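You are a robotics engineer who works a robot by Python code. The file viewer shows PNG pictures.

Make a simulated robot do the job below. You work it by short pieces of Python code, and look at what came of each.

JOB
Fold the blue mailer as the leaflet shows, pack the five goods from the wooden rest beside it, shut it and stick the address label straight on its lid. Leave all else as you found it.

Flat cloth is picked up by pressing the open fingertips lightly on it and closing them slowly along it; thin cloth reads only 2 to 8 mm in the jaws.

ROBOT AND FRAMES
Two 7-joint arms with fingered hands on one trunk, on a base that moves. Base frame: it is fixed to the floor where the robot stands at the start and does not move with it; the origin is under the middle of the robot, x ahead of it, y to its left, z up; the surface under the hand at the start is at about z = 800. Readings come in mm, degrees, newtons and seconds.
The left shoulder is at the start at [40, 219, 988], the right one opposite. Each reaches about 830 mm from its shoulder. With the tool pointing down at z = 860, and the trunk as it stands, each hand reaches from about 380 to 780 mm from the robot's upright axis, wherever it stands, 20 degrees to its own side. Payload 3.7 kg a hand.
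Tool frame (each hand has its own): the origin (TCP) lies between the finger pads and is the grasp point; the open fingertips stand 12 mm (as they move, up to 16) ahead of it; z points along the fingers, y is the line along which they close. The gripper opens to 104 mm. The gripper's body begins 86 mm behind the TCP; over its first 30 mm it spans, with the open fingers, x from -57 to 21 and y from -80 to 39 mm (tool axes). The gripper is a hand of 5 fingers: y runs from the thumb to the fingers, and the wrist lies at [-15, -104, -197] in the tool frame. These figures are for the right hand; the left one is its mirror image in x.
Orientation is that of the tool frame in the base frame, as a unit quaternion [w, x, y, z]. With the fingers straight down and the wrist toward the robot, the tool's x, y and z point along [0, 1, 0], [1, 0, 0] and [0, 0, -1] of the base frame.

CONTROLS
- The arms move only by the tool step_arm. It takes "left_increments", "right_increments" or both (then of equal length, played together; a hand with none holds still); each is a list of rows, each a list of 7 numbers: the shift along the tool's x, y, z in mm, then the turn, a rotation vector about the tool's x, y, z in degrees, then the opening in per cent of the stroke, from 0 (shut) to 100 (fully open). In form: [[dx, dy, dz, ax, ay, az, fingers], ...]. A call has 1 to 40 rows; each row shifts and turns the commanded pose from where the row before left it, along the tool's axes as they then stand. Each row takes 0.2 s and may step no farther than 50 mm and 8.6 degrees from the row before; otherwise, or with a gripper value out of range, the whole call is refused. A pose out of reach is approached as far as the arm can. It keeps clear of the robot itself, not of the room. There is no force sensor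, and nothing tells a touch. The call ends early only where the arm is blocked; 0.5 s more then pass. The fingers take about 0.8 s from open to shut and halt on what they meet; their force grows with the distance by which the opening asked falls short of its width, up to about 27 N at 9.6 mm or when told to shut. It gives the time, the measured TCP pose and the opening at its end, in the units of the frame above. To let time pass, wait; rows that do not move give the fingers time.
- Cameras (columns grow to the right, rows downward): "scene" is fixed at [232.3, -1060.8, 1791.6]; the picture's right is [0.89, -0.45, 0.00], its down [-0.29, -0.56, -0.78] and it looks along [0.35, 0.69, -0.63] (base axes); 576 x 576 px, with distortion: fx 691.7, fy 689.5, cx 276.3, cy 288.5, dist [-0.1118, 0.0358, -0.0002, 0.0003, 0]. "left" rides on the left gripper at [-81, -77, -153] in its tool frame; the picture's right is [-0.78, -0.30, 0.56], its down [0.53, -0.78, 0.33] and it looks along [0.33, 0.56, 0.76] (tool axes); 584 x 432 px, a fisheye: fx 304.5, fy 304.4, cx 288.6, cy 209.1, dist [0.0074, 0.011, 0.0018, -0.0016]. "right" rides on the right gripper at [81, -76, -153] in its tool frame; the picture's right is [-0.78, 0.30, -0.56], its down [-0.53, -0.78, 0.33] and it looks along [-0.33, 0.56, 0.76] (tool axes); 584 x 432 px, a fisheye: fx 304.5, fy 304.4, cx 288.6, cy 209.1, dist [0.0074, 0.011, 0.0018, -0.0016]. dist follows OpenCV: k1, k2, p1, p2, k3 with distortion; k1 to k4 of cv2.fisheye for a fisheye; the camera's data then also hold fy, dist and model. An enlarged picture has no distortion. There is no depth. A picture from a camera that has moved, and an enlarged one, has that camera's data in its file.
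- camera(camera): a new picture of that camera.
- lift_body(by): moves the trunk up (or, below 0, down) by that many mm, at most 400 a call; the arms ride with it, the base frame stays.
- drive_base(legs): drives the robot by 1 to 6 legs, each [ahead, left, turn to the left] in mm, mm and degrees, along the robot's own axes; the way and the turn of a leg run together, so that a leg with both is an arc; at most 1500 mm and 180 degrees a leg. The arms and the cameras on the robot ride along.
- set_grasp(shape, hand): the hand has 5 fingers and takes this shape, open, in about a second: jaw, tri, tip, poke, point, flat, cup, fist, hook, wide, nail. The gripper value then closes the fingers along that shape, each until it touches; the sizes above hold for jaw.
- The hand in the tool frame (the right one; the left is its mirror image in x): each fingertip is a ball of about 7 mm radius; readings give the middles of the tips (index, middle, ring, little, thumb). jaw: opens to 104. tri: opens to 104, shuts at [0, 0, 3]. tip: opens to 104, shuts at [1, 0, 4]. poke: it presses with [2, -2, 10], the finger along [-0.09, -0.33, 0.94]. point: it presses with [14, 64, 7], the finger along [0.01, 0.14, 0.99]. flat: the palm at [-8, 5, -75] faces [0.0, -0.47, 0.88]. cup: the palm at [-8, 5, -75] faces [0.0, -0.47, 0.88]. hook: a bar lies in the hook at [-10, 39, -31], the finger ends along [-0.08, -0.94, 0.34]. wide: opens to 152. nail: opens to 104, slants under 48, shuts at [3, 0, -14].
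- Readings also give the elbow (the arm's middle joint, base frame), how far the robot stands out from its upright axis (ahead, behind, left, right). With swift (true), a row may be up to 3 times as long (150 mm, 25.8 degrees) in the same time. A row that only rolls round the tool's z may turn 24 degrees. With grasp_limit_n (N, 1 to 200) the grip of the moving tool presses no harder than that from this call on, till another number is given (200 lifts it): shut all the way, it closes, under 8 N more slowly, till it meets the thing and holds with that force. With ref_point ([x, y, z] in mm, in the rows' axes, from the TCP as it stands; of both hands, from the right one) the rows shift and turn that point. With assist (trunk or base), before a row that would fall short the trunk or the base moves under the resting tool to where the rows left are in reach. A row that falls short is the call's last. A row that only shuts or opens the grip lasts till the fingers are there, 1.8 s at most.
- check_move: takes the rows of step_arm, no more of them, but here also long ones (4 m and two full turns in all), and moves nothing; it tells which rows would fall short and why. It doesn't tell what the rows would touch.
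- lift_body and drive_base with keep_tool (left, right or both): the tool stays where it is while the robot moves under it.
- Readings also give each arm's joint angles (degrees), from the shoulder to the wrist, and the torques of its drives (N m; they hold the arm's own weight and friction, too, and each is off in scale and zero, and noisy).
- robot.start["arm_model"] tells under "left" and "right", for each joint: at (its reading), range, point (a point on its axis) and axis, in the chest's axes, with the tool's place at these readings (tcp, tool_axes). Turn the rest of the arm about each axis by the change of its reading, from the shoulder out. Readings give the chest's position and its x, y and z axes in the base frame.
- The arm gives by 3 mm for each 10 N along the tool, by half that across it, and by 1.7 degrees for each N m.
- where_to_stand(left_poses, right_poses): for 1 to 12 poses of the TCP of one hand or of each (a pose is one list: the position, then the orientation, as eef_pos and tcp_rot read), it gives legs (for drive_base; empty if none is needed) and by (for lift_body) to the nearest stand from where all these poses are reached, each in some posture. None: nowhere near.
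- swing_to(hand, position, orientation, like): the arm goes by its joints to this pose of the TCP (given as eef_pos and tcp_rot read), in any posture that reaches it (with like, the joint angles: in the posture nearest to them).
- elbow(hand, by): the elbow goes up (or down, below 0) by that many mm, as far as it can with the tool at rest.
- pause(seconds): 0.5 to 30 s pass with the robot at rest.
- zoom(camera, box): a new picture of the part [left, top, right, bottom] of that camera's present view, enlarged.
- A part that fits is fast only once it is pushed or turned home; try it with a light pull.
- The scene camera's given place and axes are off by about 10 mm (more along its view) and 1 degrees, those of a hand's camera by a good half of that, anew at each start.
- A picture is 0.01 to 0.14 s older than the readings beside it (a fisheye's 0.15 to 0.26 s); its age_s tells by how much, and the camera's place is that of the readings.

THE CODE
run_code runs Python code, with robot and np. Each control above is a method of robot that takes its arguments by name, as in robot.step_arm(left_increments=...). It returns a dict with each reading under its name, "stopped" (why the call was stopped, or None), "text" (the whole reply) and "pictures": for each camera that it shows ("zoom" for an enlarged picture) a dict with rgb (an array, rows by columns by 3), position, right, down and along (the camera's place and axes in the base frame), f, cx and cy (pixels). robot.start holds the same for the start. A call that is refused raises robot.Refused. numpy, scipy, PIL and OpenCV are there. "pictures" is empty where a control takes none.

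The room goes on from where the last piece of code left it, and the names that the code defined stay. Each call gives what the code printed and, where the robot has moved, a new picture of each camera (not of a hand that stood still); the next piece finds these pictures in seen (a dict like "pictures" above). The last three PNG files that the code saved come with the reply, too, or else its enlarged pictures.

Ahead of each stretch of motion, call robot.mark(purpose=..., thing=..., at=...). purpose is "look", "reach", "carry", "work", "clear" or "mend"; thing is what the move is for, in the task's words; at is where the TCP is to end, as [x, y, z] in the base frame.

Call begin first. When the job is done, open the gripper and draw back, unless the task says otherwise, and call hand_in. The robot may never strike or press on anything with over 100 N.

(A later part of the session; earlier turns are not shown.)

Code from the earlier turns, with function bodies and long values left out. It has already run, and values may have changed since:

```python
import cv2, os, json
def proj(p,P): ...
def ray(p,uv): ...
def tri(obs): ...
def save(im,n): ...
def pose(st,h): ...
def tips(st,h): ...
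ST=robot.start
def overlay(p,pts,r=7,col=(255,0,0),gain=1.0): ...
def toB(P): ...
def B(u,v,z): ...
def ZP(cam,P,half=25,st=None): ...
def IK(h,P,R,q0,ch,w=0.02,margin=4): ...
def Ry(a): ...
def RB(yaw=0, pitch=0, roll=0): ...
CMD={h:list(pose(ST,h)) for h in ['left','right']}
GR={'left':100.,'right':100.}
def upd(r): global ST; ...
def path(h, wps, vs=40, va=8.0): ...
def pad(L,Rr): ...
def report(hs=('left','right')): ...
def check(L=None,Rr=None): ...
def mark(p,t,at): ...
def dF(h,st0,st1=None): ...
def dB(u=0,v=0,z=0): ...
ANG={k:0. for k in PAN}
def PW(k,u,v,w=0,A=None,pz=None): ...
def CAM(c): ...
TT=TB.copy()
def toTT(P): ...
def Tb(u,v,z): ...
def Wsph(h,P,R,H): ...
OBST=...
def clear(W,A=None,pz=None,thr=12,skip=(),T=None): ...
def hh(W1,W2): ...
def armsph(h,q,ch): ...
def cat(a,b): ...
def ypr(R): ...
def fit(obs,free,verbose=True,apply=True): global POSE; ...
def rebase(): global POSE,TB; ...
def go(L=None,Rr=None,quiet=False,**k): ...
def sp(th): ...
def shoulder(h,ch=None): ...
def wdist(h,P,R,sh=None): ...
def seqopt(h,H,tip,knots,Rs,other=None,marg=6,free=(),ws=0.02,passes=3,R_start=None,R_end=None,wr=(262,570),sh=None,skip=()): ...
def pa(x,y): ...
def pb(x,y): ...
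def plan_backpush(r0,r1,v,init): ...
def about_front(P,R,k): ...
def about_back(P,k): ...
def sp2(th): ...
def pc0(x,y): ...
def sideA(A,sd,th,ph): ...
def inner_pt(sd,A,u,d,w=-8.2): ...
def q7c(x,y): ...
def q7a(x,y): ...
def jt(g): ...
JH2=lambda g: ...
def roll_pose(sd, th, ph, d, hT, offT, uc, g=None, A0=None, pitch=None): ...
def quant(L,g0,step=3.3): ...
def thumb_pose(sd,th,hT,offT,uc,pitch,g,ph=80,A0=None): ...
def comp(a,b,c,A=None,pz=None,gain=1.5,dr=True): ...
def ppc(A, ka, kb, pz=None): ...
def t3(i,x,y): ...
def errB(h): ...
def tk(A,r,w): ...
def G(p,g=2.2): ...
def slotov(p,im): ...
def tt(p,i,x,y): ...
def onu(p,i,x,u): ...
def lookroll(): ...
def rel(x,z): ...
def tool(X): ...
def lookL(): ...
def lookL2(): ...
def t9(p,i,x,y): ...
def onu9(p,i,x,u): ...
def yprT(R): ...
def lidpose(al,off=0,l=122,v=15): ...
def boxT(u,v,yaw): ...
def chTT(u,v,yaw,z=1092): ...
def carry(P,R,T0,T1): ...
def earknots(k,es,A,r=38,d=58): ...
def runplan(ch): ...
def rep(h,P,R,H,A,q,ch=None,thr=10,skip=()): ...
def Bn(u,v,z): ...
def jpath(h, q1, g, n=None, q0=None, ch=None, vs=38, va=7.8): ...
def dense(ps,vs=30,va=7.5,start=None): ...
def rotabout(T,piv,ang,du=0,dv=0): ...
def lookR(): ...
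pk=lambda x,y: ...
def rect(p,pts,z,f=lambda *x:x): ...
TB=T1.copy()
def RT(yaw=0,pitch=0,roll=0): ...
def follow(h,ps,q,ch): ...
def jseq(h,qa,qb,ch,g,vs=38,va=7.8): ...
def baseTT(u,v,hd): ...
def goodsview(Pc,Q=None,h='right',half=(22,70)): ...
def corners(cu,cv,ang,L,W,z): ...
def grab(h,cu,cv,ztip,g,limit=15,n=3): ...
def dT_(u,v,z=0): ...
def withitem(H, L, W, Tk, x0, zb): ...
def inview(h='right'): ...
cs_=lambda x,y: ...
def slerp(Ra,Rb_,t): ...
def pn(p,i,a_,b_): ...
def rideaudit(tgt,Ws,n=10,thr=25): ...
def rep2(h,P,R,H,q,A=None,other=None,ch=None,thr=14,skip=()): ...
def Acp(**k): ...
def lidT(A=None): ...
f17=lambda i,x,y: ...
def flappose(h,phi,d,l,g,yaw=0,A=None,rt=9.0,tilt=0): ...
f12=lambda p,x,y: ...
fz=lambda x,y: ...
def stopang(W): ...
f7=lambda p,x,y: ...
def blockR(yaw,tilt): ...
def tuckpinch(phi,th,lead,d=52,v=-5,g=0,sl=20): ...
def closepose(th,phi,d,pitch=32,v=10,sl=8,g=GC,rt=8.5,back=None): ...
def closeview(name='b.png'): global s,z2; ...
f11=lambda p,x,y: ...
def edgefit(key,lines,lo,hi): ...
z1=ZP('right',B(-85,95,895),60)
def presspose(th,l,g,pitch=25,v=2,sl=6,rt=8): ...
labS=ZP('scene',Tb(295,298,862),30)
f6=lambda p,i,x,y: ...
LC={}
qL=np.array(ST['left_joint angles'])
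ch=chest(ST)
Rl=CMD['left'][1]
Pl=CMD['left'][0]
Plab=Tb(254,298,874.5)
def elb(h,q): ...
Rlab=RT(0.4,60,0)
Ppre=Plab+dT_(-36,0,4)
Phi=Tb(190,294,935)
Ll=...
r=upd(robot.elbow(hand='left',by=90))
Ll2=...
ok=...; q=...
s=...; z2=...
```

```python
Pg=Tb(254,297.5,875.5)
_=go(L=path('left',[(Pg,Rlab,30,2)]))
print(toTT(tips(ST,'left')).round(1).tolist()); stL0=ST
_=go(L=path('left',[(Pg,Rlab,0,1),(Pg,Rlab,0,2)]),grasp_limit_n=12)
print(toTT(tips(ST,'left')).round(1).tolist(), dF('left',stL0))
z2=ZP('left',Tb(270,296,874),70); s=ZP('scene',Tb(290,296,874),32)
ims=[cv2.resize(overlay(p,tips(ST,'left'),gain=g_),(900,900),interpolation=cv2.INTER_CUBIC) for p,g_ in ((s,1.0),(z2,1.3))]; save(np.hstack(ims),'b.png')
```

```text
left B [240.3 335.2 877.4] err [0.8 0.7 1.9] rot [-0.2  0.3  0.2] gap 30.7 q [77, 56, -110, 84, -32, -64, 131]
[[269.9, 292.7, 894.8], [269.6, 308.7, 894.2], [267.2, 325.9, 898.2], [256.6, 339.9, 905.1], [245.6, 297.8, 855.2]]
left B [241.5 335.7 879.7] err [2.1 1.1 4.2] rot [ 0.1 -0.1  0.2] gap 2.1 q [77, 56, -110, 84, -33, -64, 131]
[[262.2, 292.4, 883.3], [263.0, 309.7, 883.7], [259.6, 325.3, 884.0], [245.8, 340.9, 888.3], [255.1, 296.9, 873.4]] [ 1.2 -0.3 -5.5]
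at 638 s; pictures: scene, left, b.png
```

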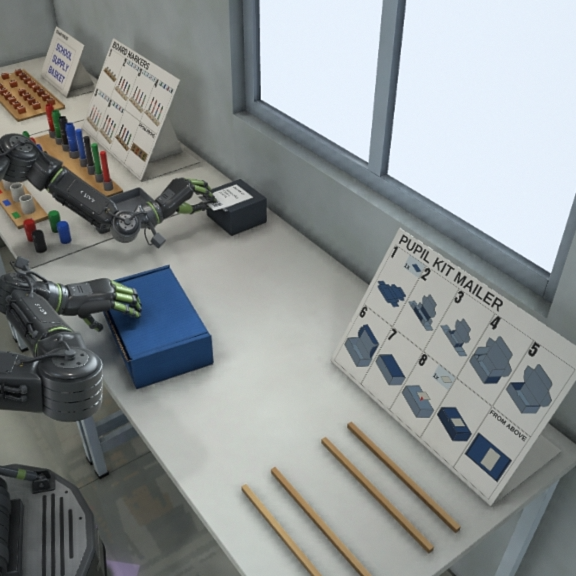

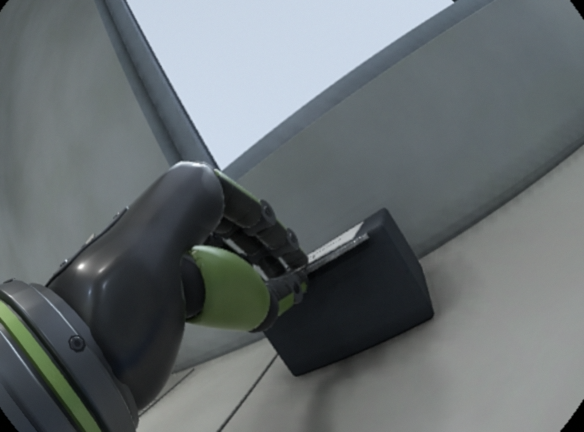

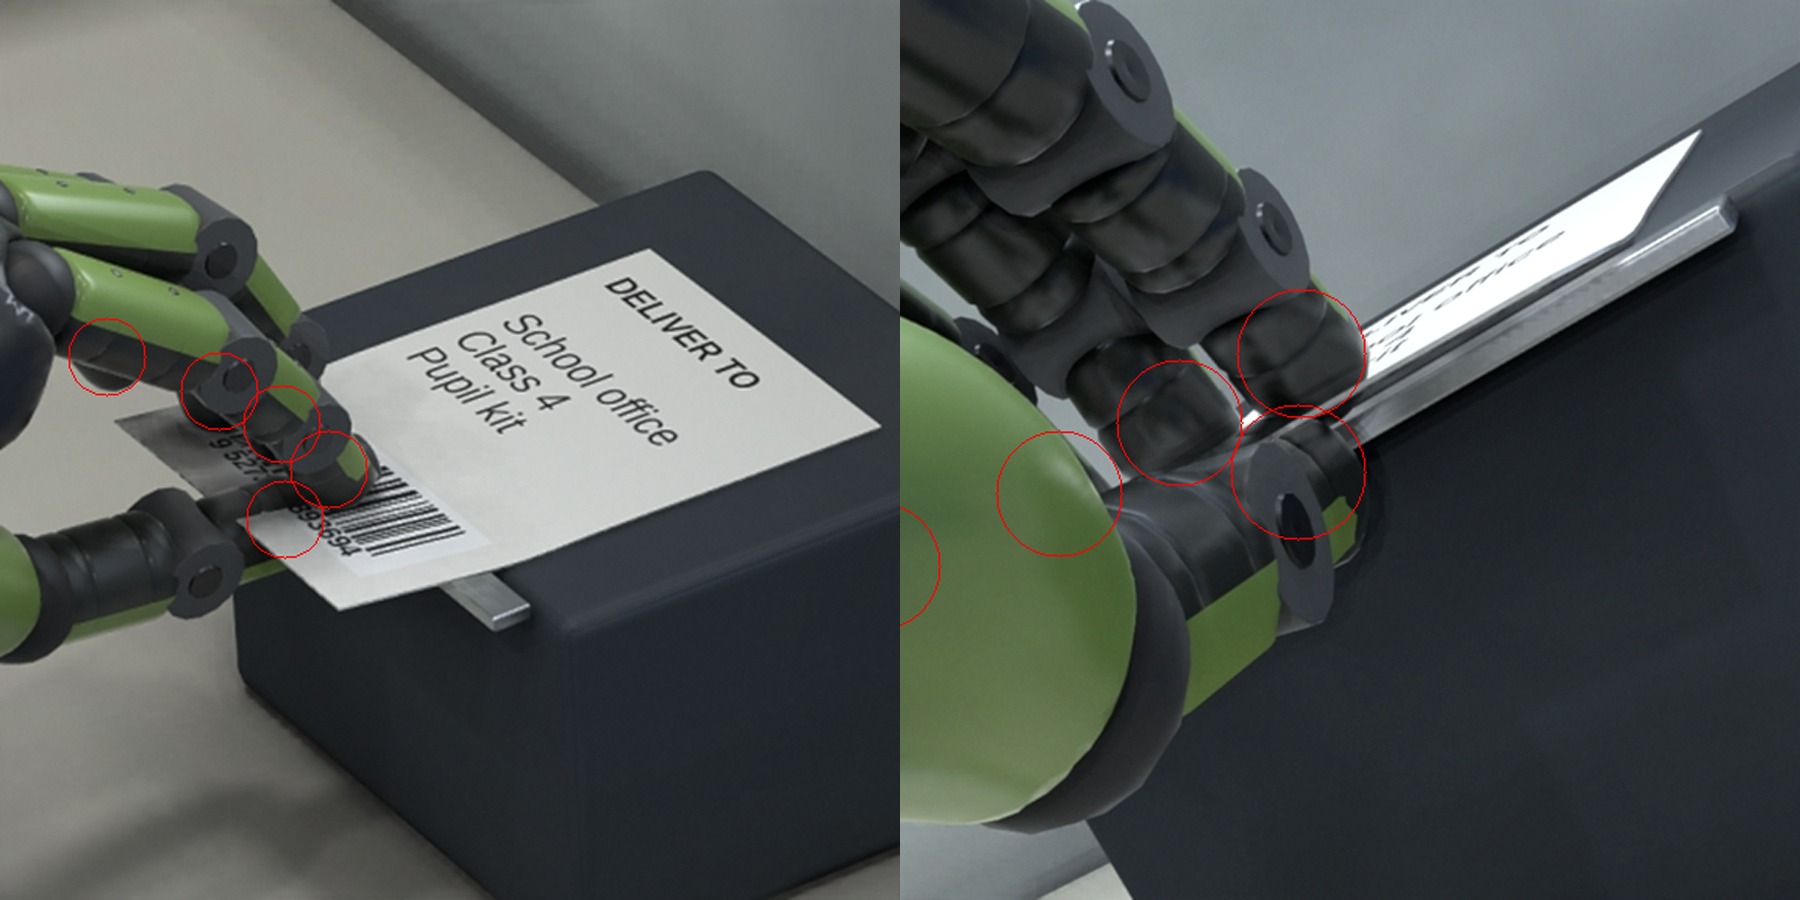

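```python
mark('carry','address label',B(-47,-20,897))
stL1=ST
_=go(L=path('left',[(Pg+dT_(-6,0,5),Rlab,0,1),(Pg+dT_(-14,0,11),Rlab,0,1),(Pg+dT_(-26,0,19),Rlab,0,1)]))
print(toTT(tips(ST,'left')).round(1).tolist(), dF('left',stL1))
z2=ZP('left',Tb(260,296,884),70); s=ZP('scene',Tb(275,296,880),36)
ims=[cv2.resize(overlay(p,tips(ST,'left'),gain=g_),(900,900),interpolation=cv2.INTER_CUBIC) for p,g_ in ((s,1.0),(z2,1.3))]; save(np.hstack(ims),'b.png')
```

```text
left B [217.7 329.2 895.2] err [ 3.7 -0.   0.7] rot [-0.3  0.2  0.1] gap 1.6 q [78, 60, -109, 93, -31, -67, 126]
[[237.5, 291.0, 898.7], [236.7, 307.8, 898.1], [230.5, 323.4, 896.4], [221.3, 339.5, 903.7], [229.3, 295.3, 890.6]] [-1.8 -0.3  5.4]
at 639 s; pictures: scene, left, b.png
```

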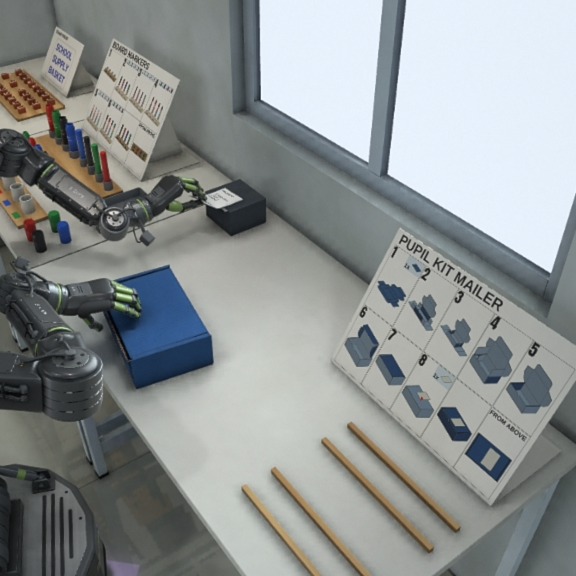

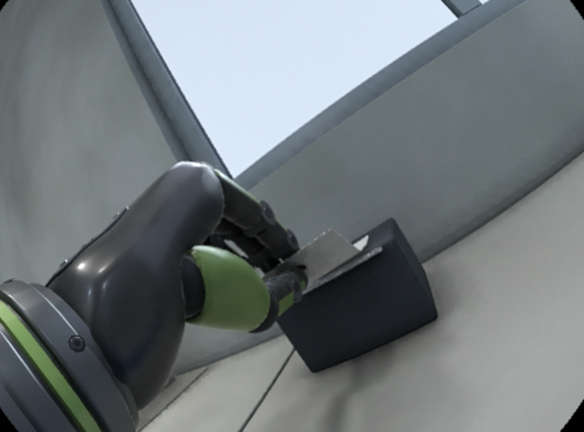

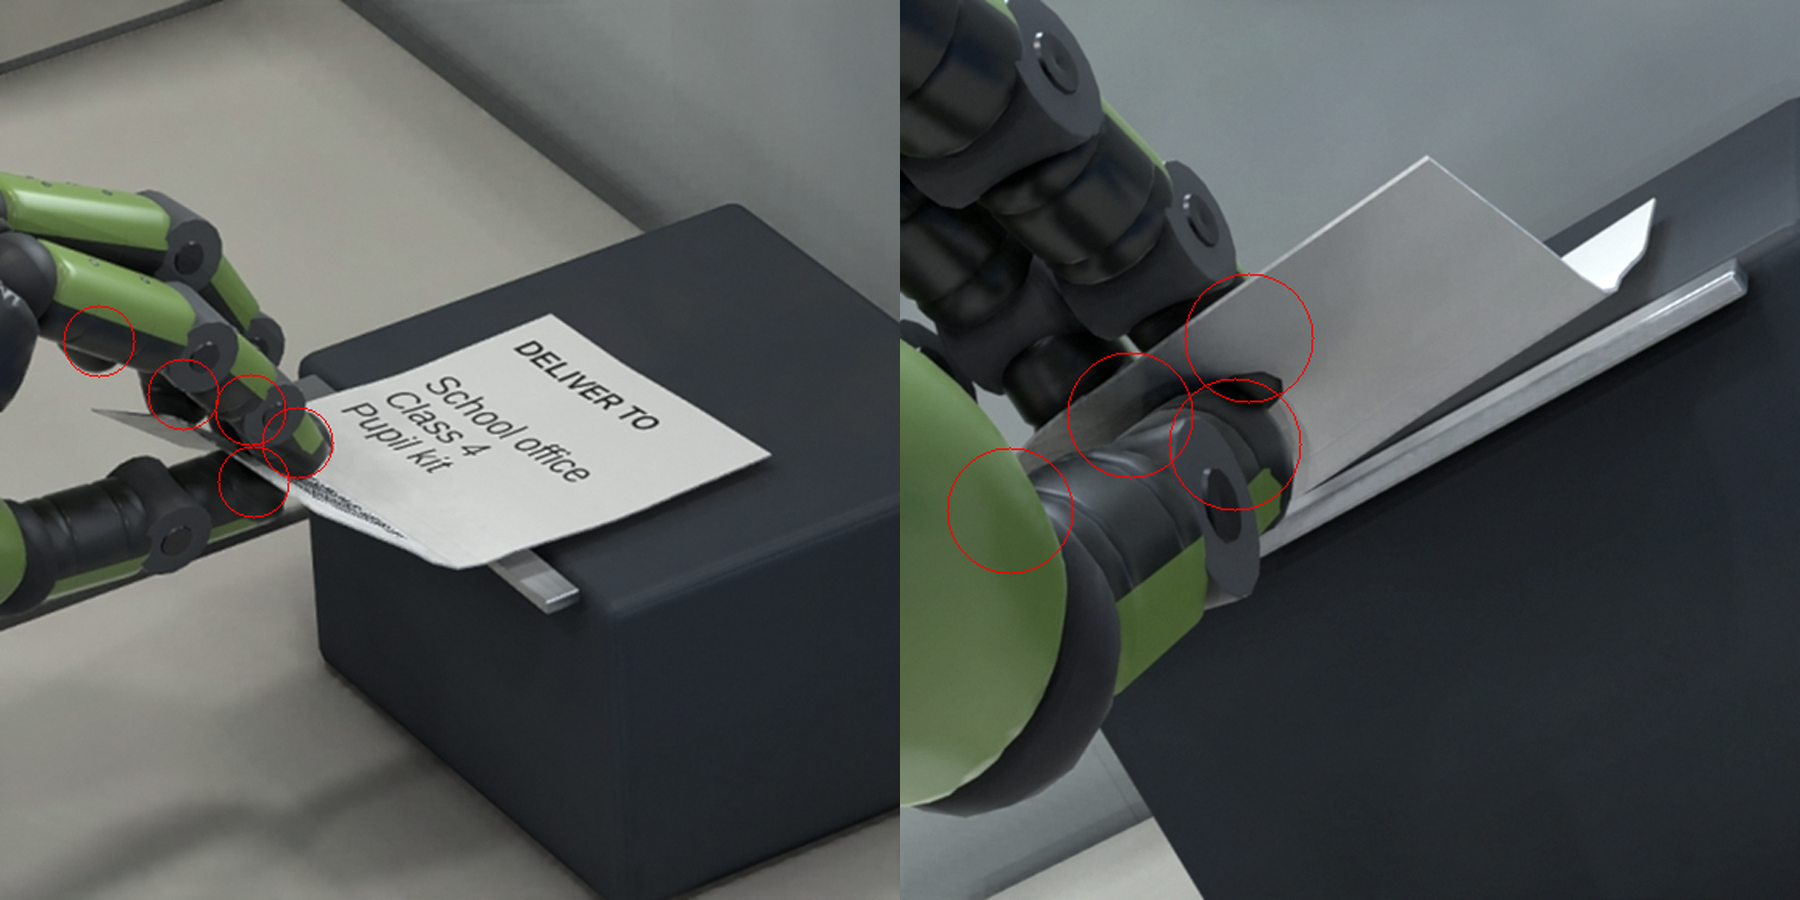

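```python
Rc2=RT(-3,66,0)
Lc=path('left',[(Tb(212,294,912),Rlab,0,1),(Tb(188,286,935),slerp(Rlab,Rc2,.5),0,1),(Tb(155,268,955),Rc2,0,1),(Tb(120,240,968),Rc2,0,1)])
q=np.array(ST['left_joint angles'])
for P,R,g in Lc:
    q,e=IK('left',P,R,q,ch); W=cat(Wsph('left',P,R,JH2(g)),armsph('left',q,ch)); print(q.round().astype(int).tolist(),toTT(elb('left',q)).round(),clear(W,thr=35,skip=('label',)))
s0=ZP('scene',B(-60,-110,880),28)
Pc_,Rc_=CMD['right']
Rr_=path('right',[(Pc_+[0,0,10],Rc_,62,2),(Pc_+dB(0,-8,40),Rc_,62,2)])
_=go(L=Lc,Rr=Rr_)
upd(robot.pause(seconds=1.0))
s1=ZP('scene',B(-60,-110,880),28)
save(np.hstack([cv2.resize(G(p,1.6),(900,900),interpolation=cv2.INTER_CUBIC) for p in (s0,s1)]),'c.png')
z2=ZP('left',Tb(150,240,945),85); s=ZP('scene',Tb(150,240,945),36)
ims=[cv2.resize(overlay(p,tips(ST,'left'),gain=g_),(900,900),interpolation=cv2.INTER_CUBIC) for p,g_ in ((s,1.0),(z2,1.3))]; save(np.hstack(ims),'b.png')
```

```text
[80, 63, -109, 98, -30, -69, 123] [-153.  524. 1058.] []
[80, 66, -109, 105, -33, -72, 121] [-162.  536. 1062.] []
[81, 67, -109, 113, -36, -77, 119] [-166.  541. 1064.] []
[81, 65, -109, 120, -34, -84, 113] [-159.  533. 1063.] []
left B [121.4 253.1 967. ] err [ 1.3  2.2 -1. ] rot [ 0.1 -0.1  0.1] gap 1.1 q [82, 65, -110, 120, -34, -85, 114]
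right B [-76.4   7.5 912.1] err [-0.6  3.  -1.6] rot [-0.1  0.2  0.1] gap 64.4 q [86, 15, -95, 129, 24, -95, 102]
at 642 s; pictures: scene, right, left, c.png, b.png
```

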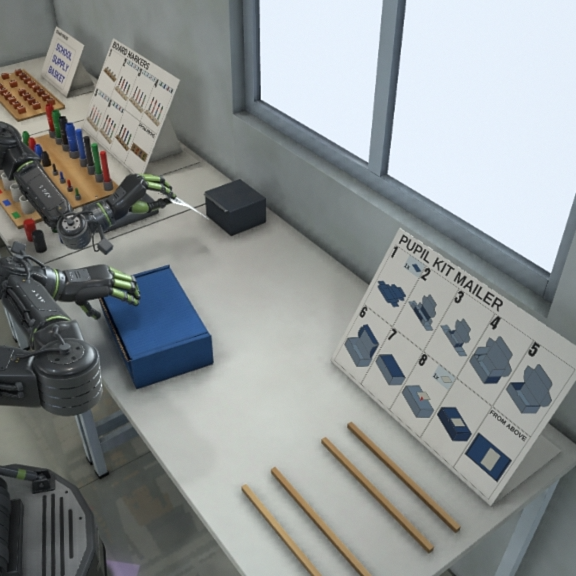

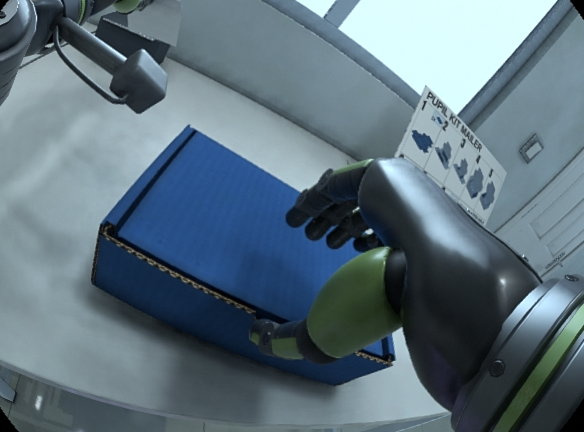

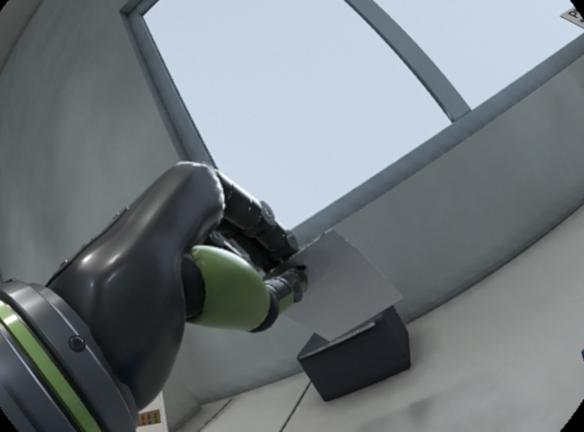

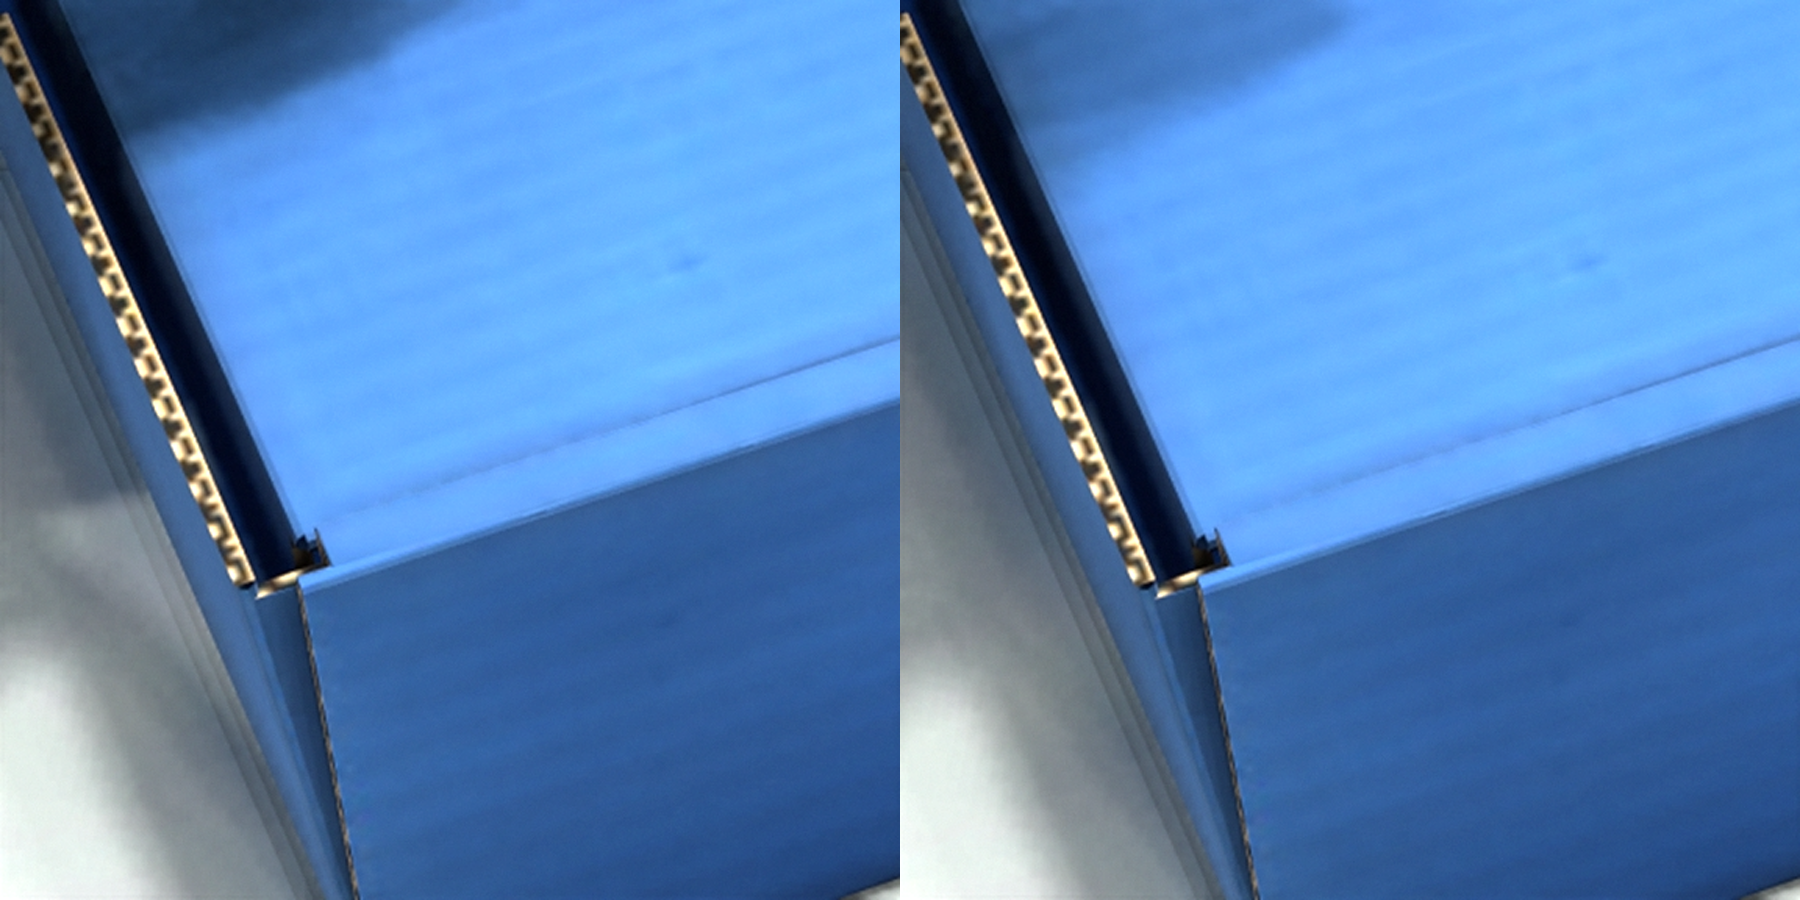

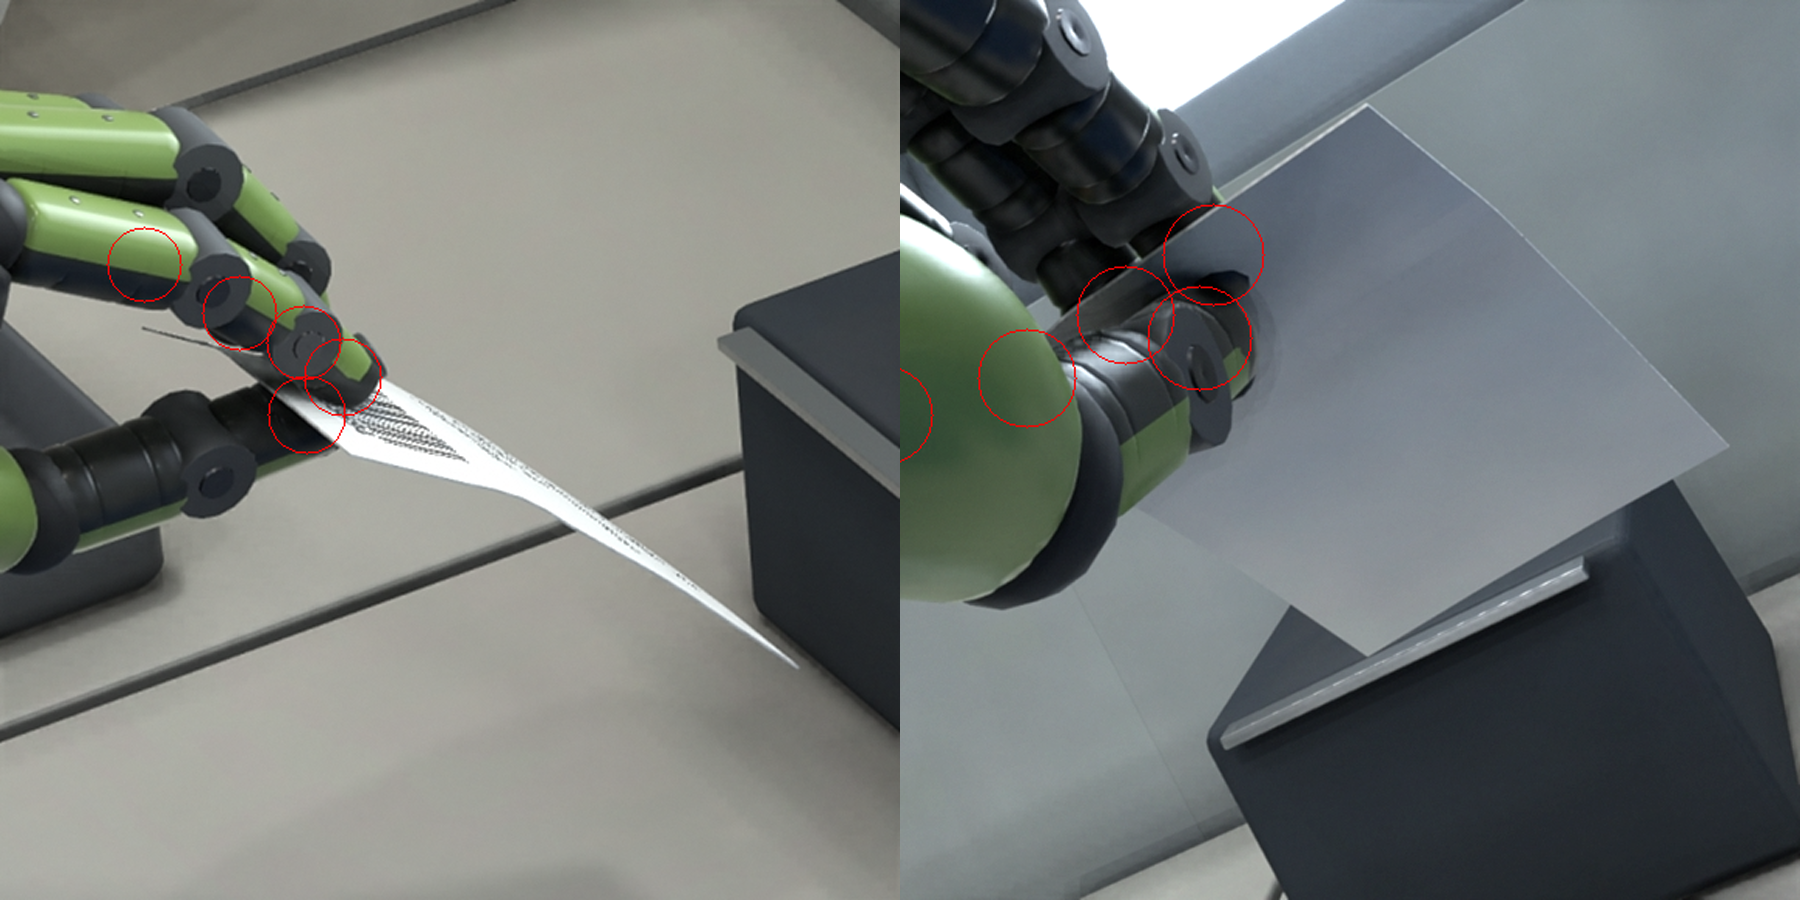

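```python
P_,R_=pose(ST,'left'); LP={}
zr=ZP('right',Tb(150,240,945),45)
for nm,o in {'NR':[(s,t9(s,0,352,455)),(z2,t9(z2,1,1367,105))],'FR':[(s,t9(s,0,800,668)),(z2,t9(z2,1,1729,446))],'J':[(s,t9(s,0,520,496)),(z2,t9(z2,1,1490,206))]}.items():
    X,e=tri(o); LP[nm]=X; print(nm,toTT(X),((X-P_)@R_),np.round(e,1))
def atdist(p,uv,X0,L):
    d=ray(p,uv)[0]; o=np.array(p['position']); w=o-X0; b_=w@d; disc=b_**2-(w@w-L*L)
    return [o+d*(-b_+sg*np.sqrt(max(disc,0))) for sg in (-1,1)],disc
for nm,(p,uv,X0) in {'FL':(z2,t9(z2,1,1367,657),LP['FR']),'NL':(s,t9(s,0,142,329),LP['NR'])}.items():
    sol,disc=atdist(p,uv,X0,76.2); print(nm,[toTT(x) for x in sol],disc)
sb=ZP('scene',B(0,0,870),64)
save(np.hstack([cv2.resize(G(sb,1.4),(1200,1200),interpolation=cv2.INTER_CUBIC),np.vstack([cv2.resize(G(zr,1.5),(600,600),interpolation=cv2.INTER_CUBIC),cv2.resize(G(CAM('right'),1.6),(600,600))])]),'c.png')
```

```text
NR [111.3 203.3 976.3] [-39.4   4.9 -11.8] [0.2 0.2]
FR [195.7 197.1 901.4] [-41.4 -29.3  95.9] [0.1 0.1]
J [142.9 201.7 957. ] [-39.4   0.1  25. ] [0.1 0.1]
FL [array([143.4, 251.7, 910.4]), array([196. , 273.1, 896. ])] 858.4492449532481
NL [array([  63.5,  180.3, 1031. ]), array([108.3, 278.7, 966.1])] 3975.6312160114758
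at 642 s; pictures: c.png
```

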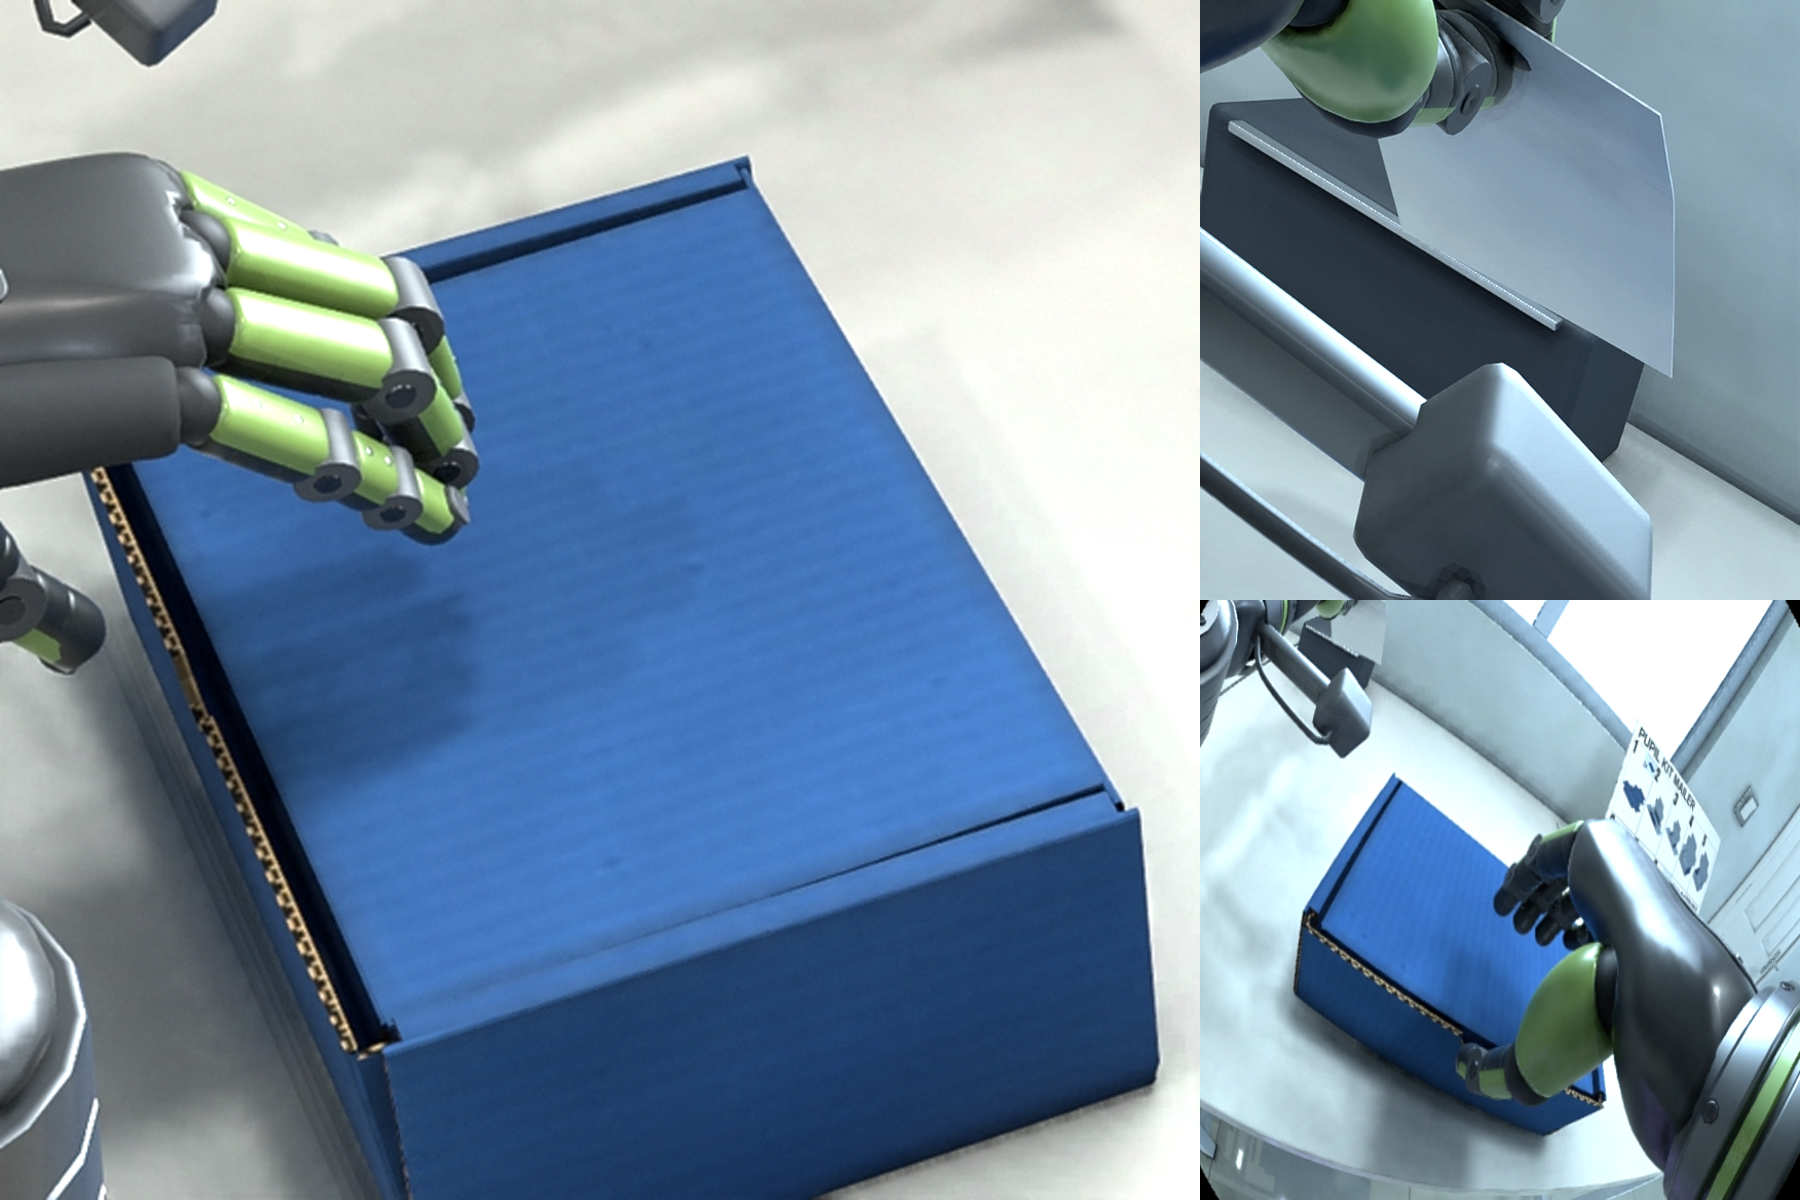

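```python
zc=CAM('right')
fq=lambda p,x,y,x0,y0:[(x-x0+.5)*p['rgb'].shape[1]/600-.5,(y-y0+.5)*p['rgb'].shape[0]/600-.5]
obs=[(sb,f12(sb,1138,810),'oR',(80.5,-202.5)),(sb,f12(sb,748,157),'oL',(80.5,202.5)),(sb,f12(sb,385,1049),'oR',(-80.5,-202.5)),(sb,f12(sb,1157,1078),'oR',(80.5,-123.3,-1)),(sb,f12(sb,349,1049),'front',(-158,-121)),(sb,f12(sb,1108,787),'back',(158,-113)),(sb,f12(sb,385,1030),'lid',(313.7,-113)),
(zc,fq(zc,1308,913,1200,600),'oL',(-80.5,202.5)),(zc,fq(zc,1295,993,1200,600),'oL',(-80.5,123.3)),(zc,fq(zc,1394,774,1200,600),'oL',(80.5,202.5))]
_=fit(obs,['u','v','yaw','lid','back','front']); rebase()
print('box in TT',toTT(TB[:3,3]), np.degrees(np.arctan2(*(TT[:3,:3].T@TB[:3,0])[[1,0]])))
print(toB(PW('lid',158,0,-1)),toB(PW('lid',313.7,0,-1)))
X,e=tri([(zr,fq(zr,1400,222,1200,0)),(z2,t9(z2,1,1367,657))]); print('FL',toTT(X),e)
X,e=tri([(zr,fq(zr,1673,377,1200,0)),(z2,t9(z2,1,1729,446)),(s,t9(s,0,800,668))]); print('FR',toTT(X),e)
LP['FL']=atdist(z2,t9(z2,1,1367,657),LP['FR'],76.2)[0][1]; LP['NL']=atdist(s,t9(s,0,142,329),LP['NR'],76.2)[0][1]
LT={k:(v-P_)@R_ for k,v in LP.items()}; print({k:v.round(1).tolist() for k,v in LT.items()})
print(np.round(ST['left_fingertips'],1).tolist())
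```

```text
{'u': -4.7, 'v': 0.7, 'yaw': 1.7, 'lid': 90.6, 'back': 91.2, 'front': 84.6} res [0.8 0.4 0.5 0.3 0.9 1.  0.2 1.  1.  2.6]
box in TT [-53.2  20.5   0. ] -10.0525234718141
[ 77.8  -0.  880.9] [-77.8   0.  875.9]
FL [196.4 273.3 895.8] [0.10456288885638966, 0.10456288885658431]
FR [195.5 196.7 901. ] [1.2022210157082776, 0.48460692120330023, 0.7247430756786146]
{'NR': [-39.4, 4.9, -11.8], 'FR': [-41.4, -29.3, 95.9], 'J': [-39.4, 0.1, 25.0], 'FL': [34.5, -35.8, 94.9], 'NL': [35.8, -7.2, -13.7]}
[[-6.1, 5.3, 3.2], [10.1, 4.4, 3.6], [26.3, 2.0, -0.7], [42.8, 2.5, -12.9], [-0.8, -4.9, 1.6]]
at 642 s; pictures: none, as the robot has not moved
```

```python
ANG.update(tuck=87,fL=91,fR=93)
for k_ in ('label',): OBST.pop(k_,None)
e_=(LT['FL']-LT['FR']); e_/=np.linalg.norm(e_)
zl=np.array([0,0,1.])-e_*e_[2]; zl/=np.linalg.norm(zl); Ml=np.c_[e_,np.cross(zl,e_),zl]   # label frame in tool
print({k:(v@Ml).round(1).tolist() for k,v in LT.items()})
def labR_(pitch): return RB(0,pitch,0)@Ml.T
print(toB(shoulder('left')),toB(shoulder('right')), ypr(labR_(60)))
qL=np.array(ST['left_joint angles'])
VL=-18
KL=[(-17,975,66),(-17,949,66),(-28,933,63),(-35.5,915,59),(-39,902,56),(-39.5,895,54)]
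for du,dv in [(0,0),(-60,0),(0,-80),(-60,-80),(-100,-50)]:
    ch2=(ch[0]+dB(du,dv,0),ch[1]); q=qL; print('base shift',du,dv)
    for P,R in [(B(60,130,975),labR_(66)),(B(10,50,975),labR_(66))]: q,e=IK('left',P,R,q,ch2)
    for u,z,p in KL[1::2]:
        q=rep2('left',B(u,VL,z),labR_(p),JH2(0),q,ch=ch2,thr=12)
```

```text
{'NR': [-39.5, 1.6, -12.3], 'FR': [-40.0, -32.7, 95.4], 'J': [-39.6, -3.2, 24.5], 'FL': [36.2, -32.7, 95.4], 'NL': [36.5, -4.2, -13.3]}
[-398.5  246.  1095.4] [-492.9 -182.  1095.7] [-3, 60, 4]
base shift 0 0
[-3, 66, 4] ik 0 [59, 20, -96, 123, -48, -111, 78] 327 [] 
[-3, 59, 4] ik 0 [52, 20, -93, 124, -48, -111, 76] 321 [] 
[-3, 54, 4] ik 0 [50, 20, -92, 124, -44, -111, 77] 321 [('front', 'thumb1', 8.1), ('lid', 'thumbT', 2.4), ('tuck', 'thumb1', 9.9)] 
base shift -60 0
[-3, 66, 4] ik 0 [76, 22, -107, 116, -31, -110, 96] 360 [] 
[-3, 59, 4] ik 0 [72, 21, -106, 117, -28, -111, 96] 352 [] 
[-3, 54, 4] ik 0 [70, 21, -105, 118, -24, -110, 97] 351 [('front', 'thumb1', 8.1), ('lid', 'thumbT', 2.4), ('tuck', 'thumb1', 9.9)] 
base shift 0 -80
[-3, 66, 4] ik 0 [62, 36, -102, 134, -49, -111, 84] 274 [] 
[-3, 59, 4] ik 0 [55, 35, -99, 136, -47, -111, 83] 268 [] 
[-3, 54, 4] ik 0 [53, 35, -98, 136, -43, -111, 84] 267 [('front', 'thumb1', 8.1), ('lid', 'thumbT', 2.4), ('tuck', 'thumb1', 9.9)] 
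base shift -60 -80
[-3, 66, 4] ik 0 [75, 37, -109, 126, -36, -106, 98] 313 [] 
[-3, 59, 4] ik 0 [72, 36, -109, 128, -33, -107, 98] 304 [] 
[-3, 54, 4] ik 0 [71, 37, -108, 128, -28, -106, 99] 303 [('front', 'thumb1', 8.1), ('lid', 'thumbT', 2.4), ('tuck', 'thumb1', 9.9)] 
base shift -100 -50
[-3, 66, 4] ik 0 [77, 32, -108, 116, -32, -101, 101] 357 [] 
[-3, 59, 4] ik 0 [75, 32, -107, 118, -27, -102, 101] 347 [] 
[-3, 54, 4] ik 0 [73, 32, -106, 119, -23, -101, 101] 346 [('front', 'thumb1', 8.1), ('lid', 'thumbT', 2.4), ('tuck', 'thumb1', 9.9)]
at 642 s; pictures: none, as the robot has not moved
```

```python
Rp=RB(80,0,0); Rp=TB[:3,:3]@Ry(3)@TB[:3,:3].T@Rp
Pw=B(42,-95,935); Rc_=CMD['right'][1]
Rr1=quant(path('right',[(B(-45,-60,935),slerp(Rc_,Rp,.3),45),(B(10,-105,945),slerp(Rc_,Rp,.7),20),(Pw,Rp,5)],vs=45,va=8.4),62)
Rl=CMD['left'][1]
La=path('left',[(B(70,170,972),slerp(Rl,labR_(66),.4),0,3),(B(15,65,974),labR_(66),0,5),(B(-15,VL+10,968),labR_(66),0,4),(B(-17,VL,962),labR_(66),0,1)])
Lb=[(B(u,VL,z),labR_(p),0) for u,z,p in KL[1:]]
print(len(Rr1),len(La))
qa,qb=qL,np.array(ST['right_joint angles'])
for l,r in zip(*pad(La,Rr1)):
    qa,e1=IK('left',l[0],l[1],qa,ch); qb,e2=IK('right',r[0],r[1],qb,ch)
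    Wa=cat(Wsph('left',l[0],l[1],JH2(0)),armsph('left',qa,ch)); Wb=cat(Wsph('right',r[0],r[1],JH2(r[2])),armsph('right',qb,ch))
    print(round(e1),round(e2),qa.round().astype(int).tolist(),qb.round().astype(int).tolist(),hh(Wa,Wb),clear(Wa,thr=20),clear(Wb,thr=20))
check(L=La+Lb,Rr=Rr1)
```

```text
10 13
0 0 [82, 62, -111, 124, -34, -89, 111] [89, 25, -94, 130, 28, -82, 93] (96.9, 'cam', 'index2') [] [('front', 'thumbT', 15.4)]
0 0 [81, 60, -111, 128, -35, -94, 108] [91, 32, -94, 128, 35, -68, 81] (103.8, 'cam', 'index1') [] []
0 0 [80, 56, -111, 131, -35, -99, 104] [94, 38, -94, 125, 45, -56, 67] (117.2, 'cam', 'index2') [] []
0 0 [80, 52, -111, 132, -35, -102, 102] [97, 40, -96, 119, 58, -47, 49] (126.5, 'cam', 'index2') [] []
0 0 [79, 49, -111, 133, -35, -104, 100] [97, 40, -95, 111, 75, -43, 27] (138.9, 'cam', 'thumb0') [] []
0 0 [79, 45, -110, 133, -35, -107, 98] [95, 39, -91, 103, 91, -46, 4] (151.6, 'palm', 'index1') [] []
0 0 [78, 41, -110, 133, -35, -110, 96] [92, 36, -86, 93, 102, -53, -15] (142.4, 'index2', 'index1') [] []
0 0 [76, 37, -108, 133, -36, -111, 92] [91, 31, -84, 84, 109, -60, -28] (118.0, 'index2', 'index1') [] []
0 0 [71, 34, -103, 132, -39, -111, 87] [90, 25, -82, 74, 113, -67, -39] (98.0, 'index2', 'index1') [] []
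0 0 [66, 30, -99, 130, -42, -111, 83] [90, 19, -82, 62, 116, -76, -50] (81.1, 'indexT', 'index1') [] []
0 0 [63, 26, -96, 128, -44, -111, 79] [90, 19, -82, 62, 116, -76, -50] (68.0, 'indexT', 'index1') [] []
0 0 [60, 22, -94, 126, -47, -111, 76] [90, 19, -82, 62, 116, -76, -50] (57.8, 'indexT', 'index1') [] []
0 0 [59, 20, -94, 124, -48, -111, 76] [90, 19, -82, 62, 116, -76, -50] (52.5, 'indexT', 'index1') [] []
every row is in reach
left fingertips at the last pose, as now bent (base frame): [[446.0, -28.0, 897.0], [446.0, -12.0, 898.0], [443.0, 5.0, 899.0], [435.0, 21.0, 908.0], [439.0, -22.0, 890.0]]
right fingertips at the last pose, as now bent (base frame): [[522.0, -59.0, 930.0], [538.0, -62.0, 929.0], [555.0, -64.0, 932.0], [570.0, -66.0, 943.0], [513.0, -137.0, 931.0]]
at 642 s; pictures: scene
```

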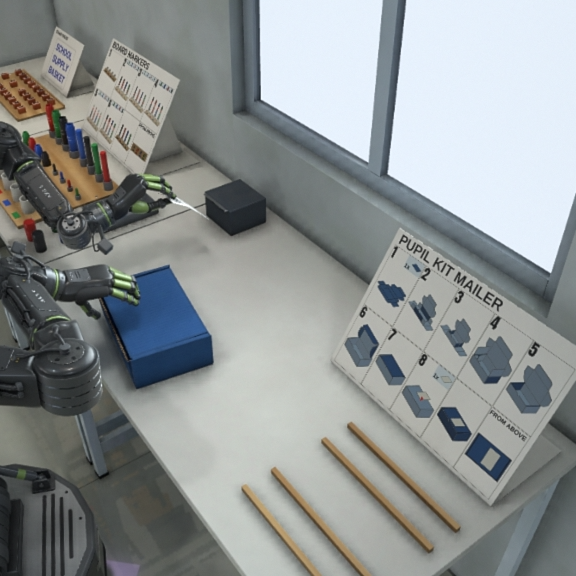

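```python
mark('carry','address label',B(-39,VL,895))
_=go(L=La,Rr=Rr1)
upd(robot.pause(seconds=0.5))
print(toTT(np.array(ST['left_elbow'])), np.round(ST['left_fingertips'],1).tolist())
TGT=[PW('lid',158+77.8-u,v,-1) for u,v in [(57.3,-57.7),(57.3,18.5),(-57.3,18.5),(-57.3,-57.7)]]
def labview(name='b.png'):
    global s,z1,z2
    s=ZP('scene',B(5,-20,900),42); z1=ZP('right',B(15,-20,905),85); z2=ZP('left',B(20,-20,900),85); ims=[]
    for p,g_ in ((s,1.1),(z1,1.3),(z2,1.3)):
        im=np.ascontiguousarray(G(p,g_)); 
        for x in TGT: uv=proj(p,x); cv2.circle(im,(int(round(uv[0])),int(round(uv[1]))),2,(255,0,0),-1)
        ims.append(cv2.resize(im,(660,660),interpolation=cv2.INTER_CUBIC))
    save(np.hstack(ims),name)
labview()
```

```text
left B [-15.4 -18.5 964.4] err [ 1.6 -0.5  2.4] rot [ 0.1  0.2 -0.3] gap 1.1 q [55, 21, -89, 125, -50, -107, 72]
right B [ 43.3 -93.5 933.4] err [ 1.3  1.5 -1.6] rot [-0.1  0.2  0.1] gap 5.5 q [94, 19, -88, 62, 122, -73, -52]
[-136.9  321.7  919.3] [[-6.1, 5.3, 3.2], [10.1, 4.4, 3.6], [26.3, 2.0, -0.7], [42.8, 2.5, -12.9], [-0.8, -4.9, 1.6]]
at 646 s; pictures: scene, right, left, b.png
```

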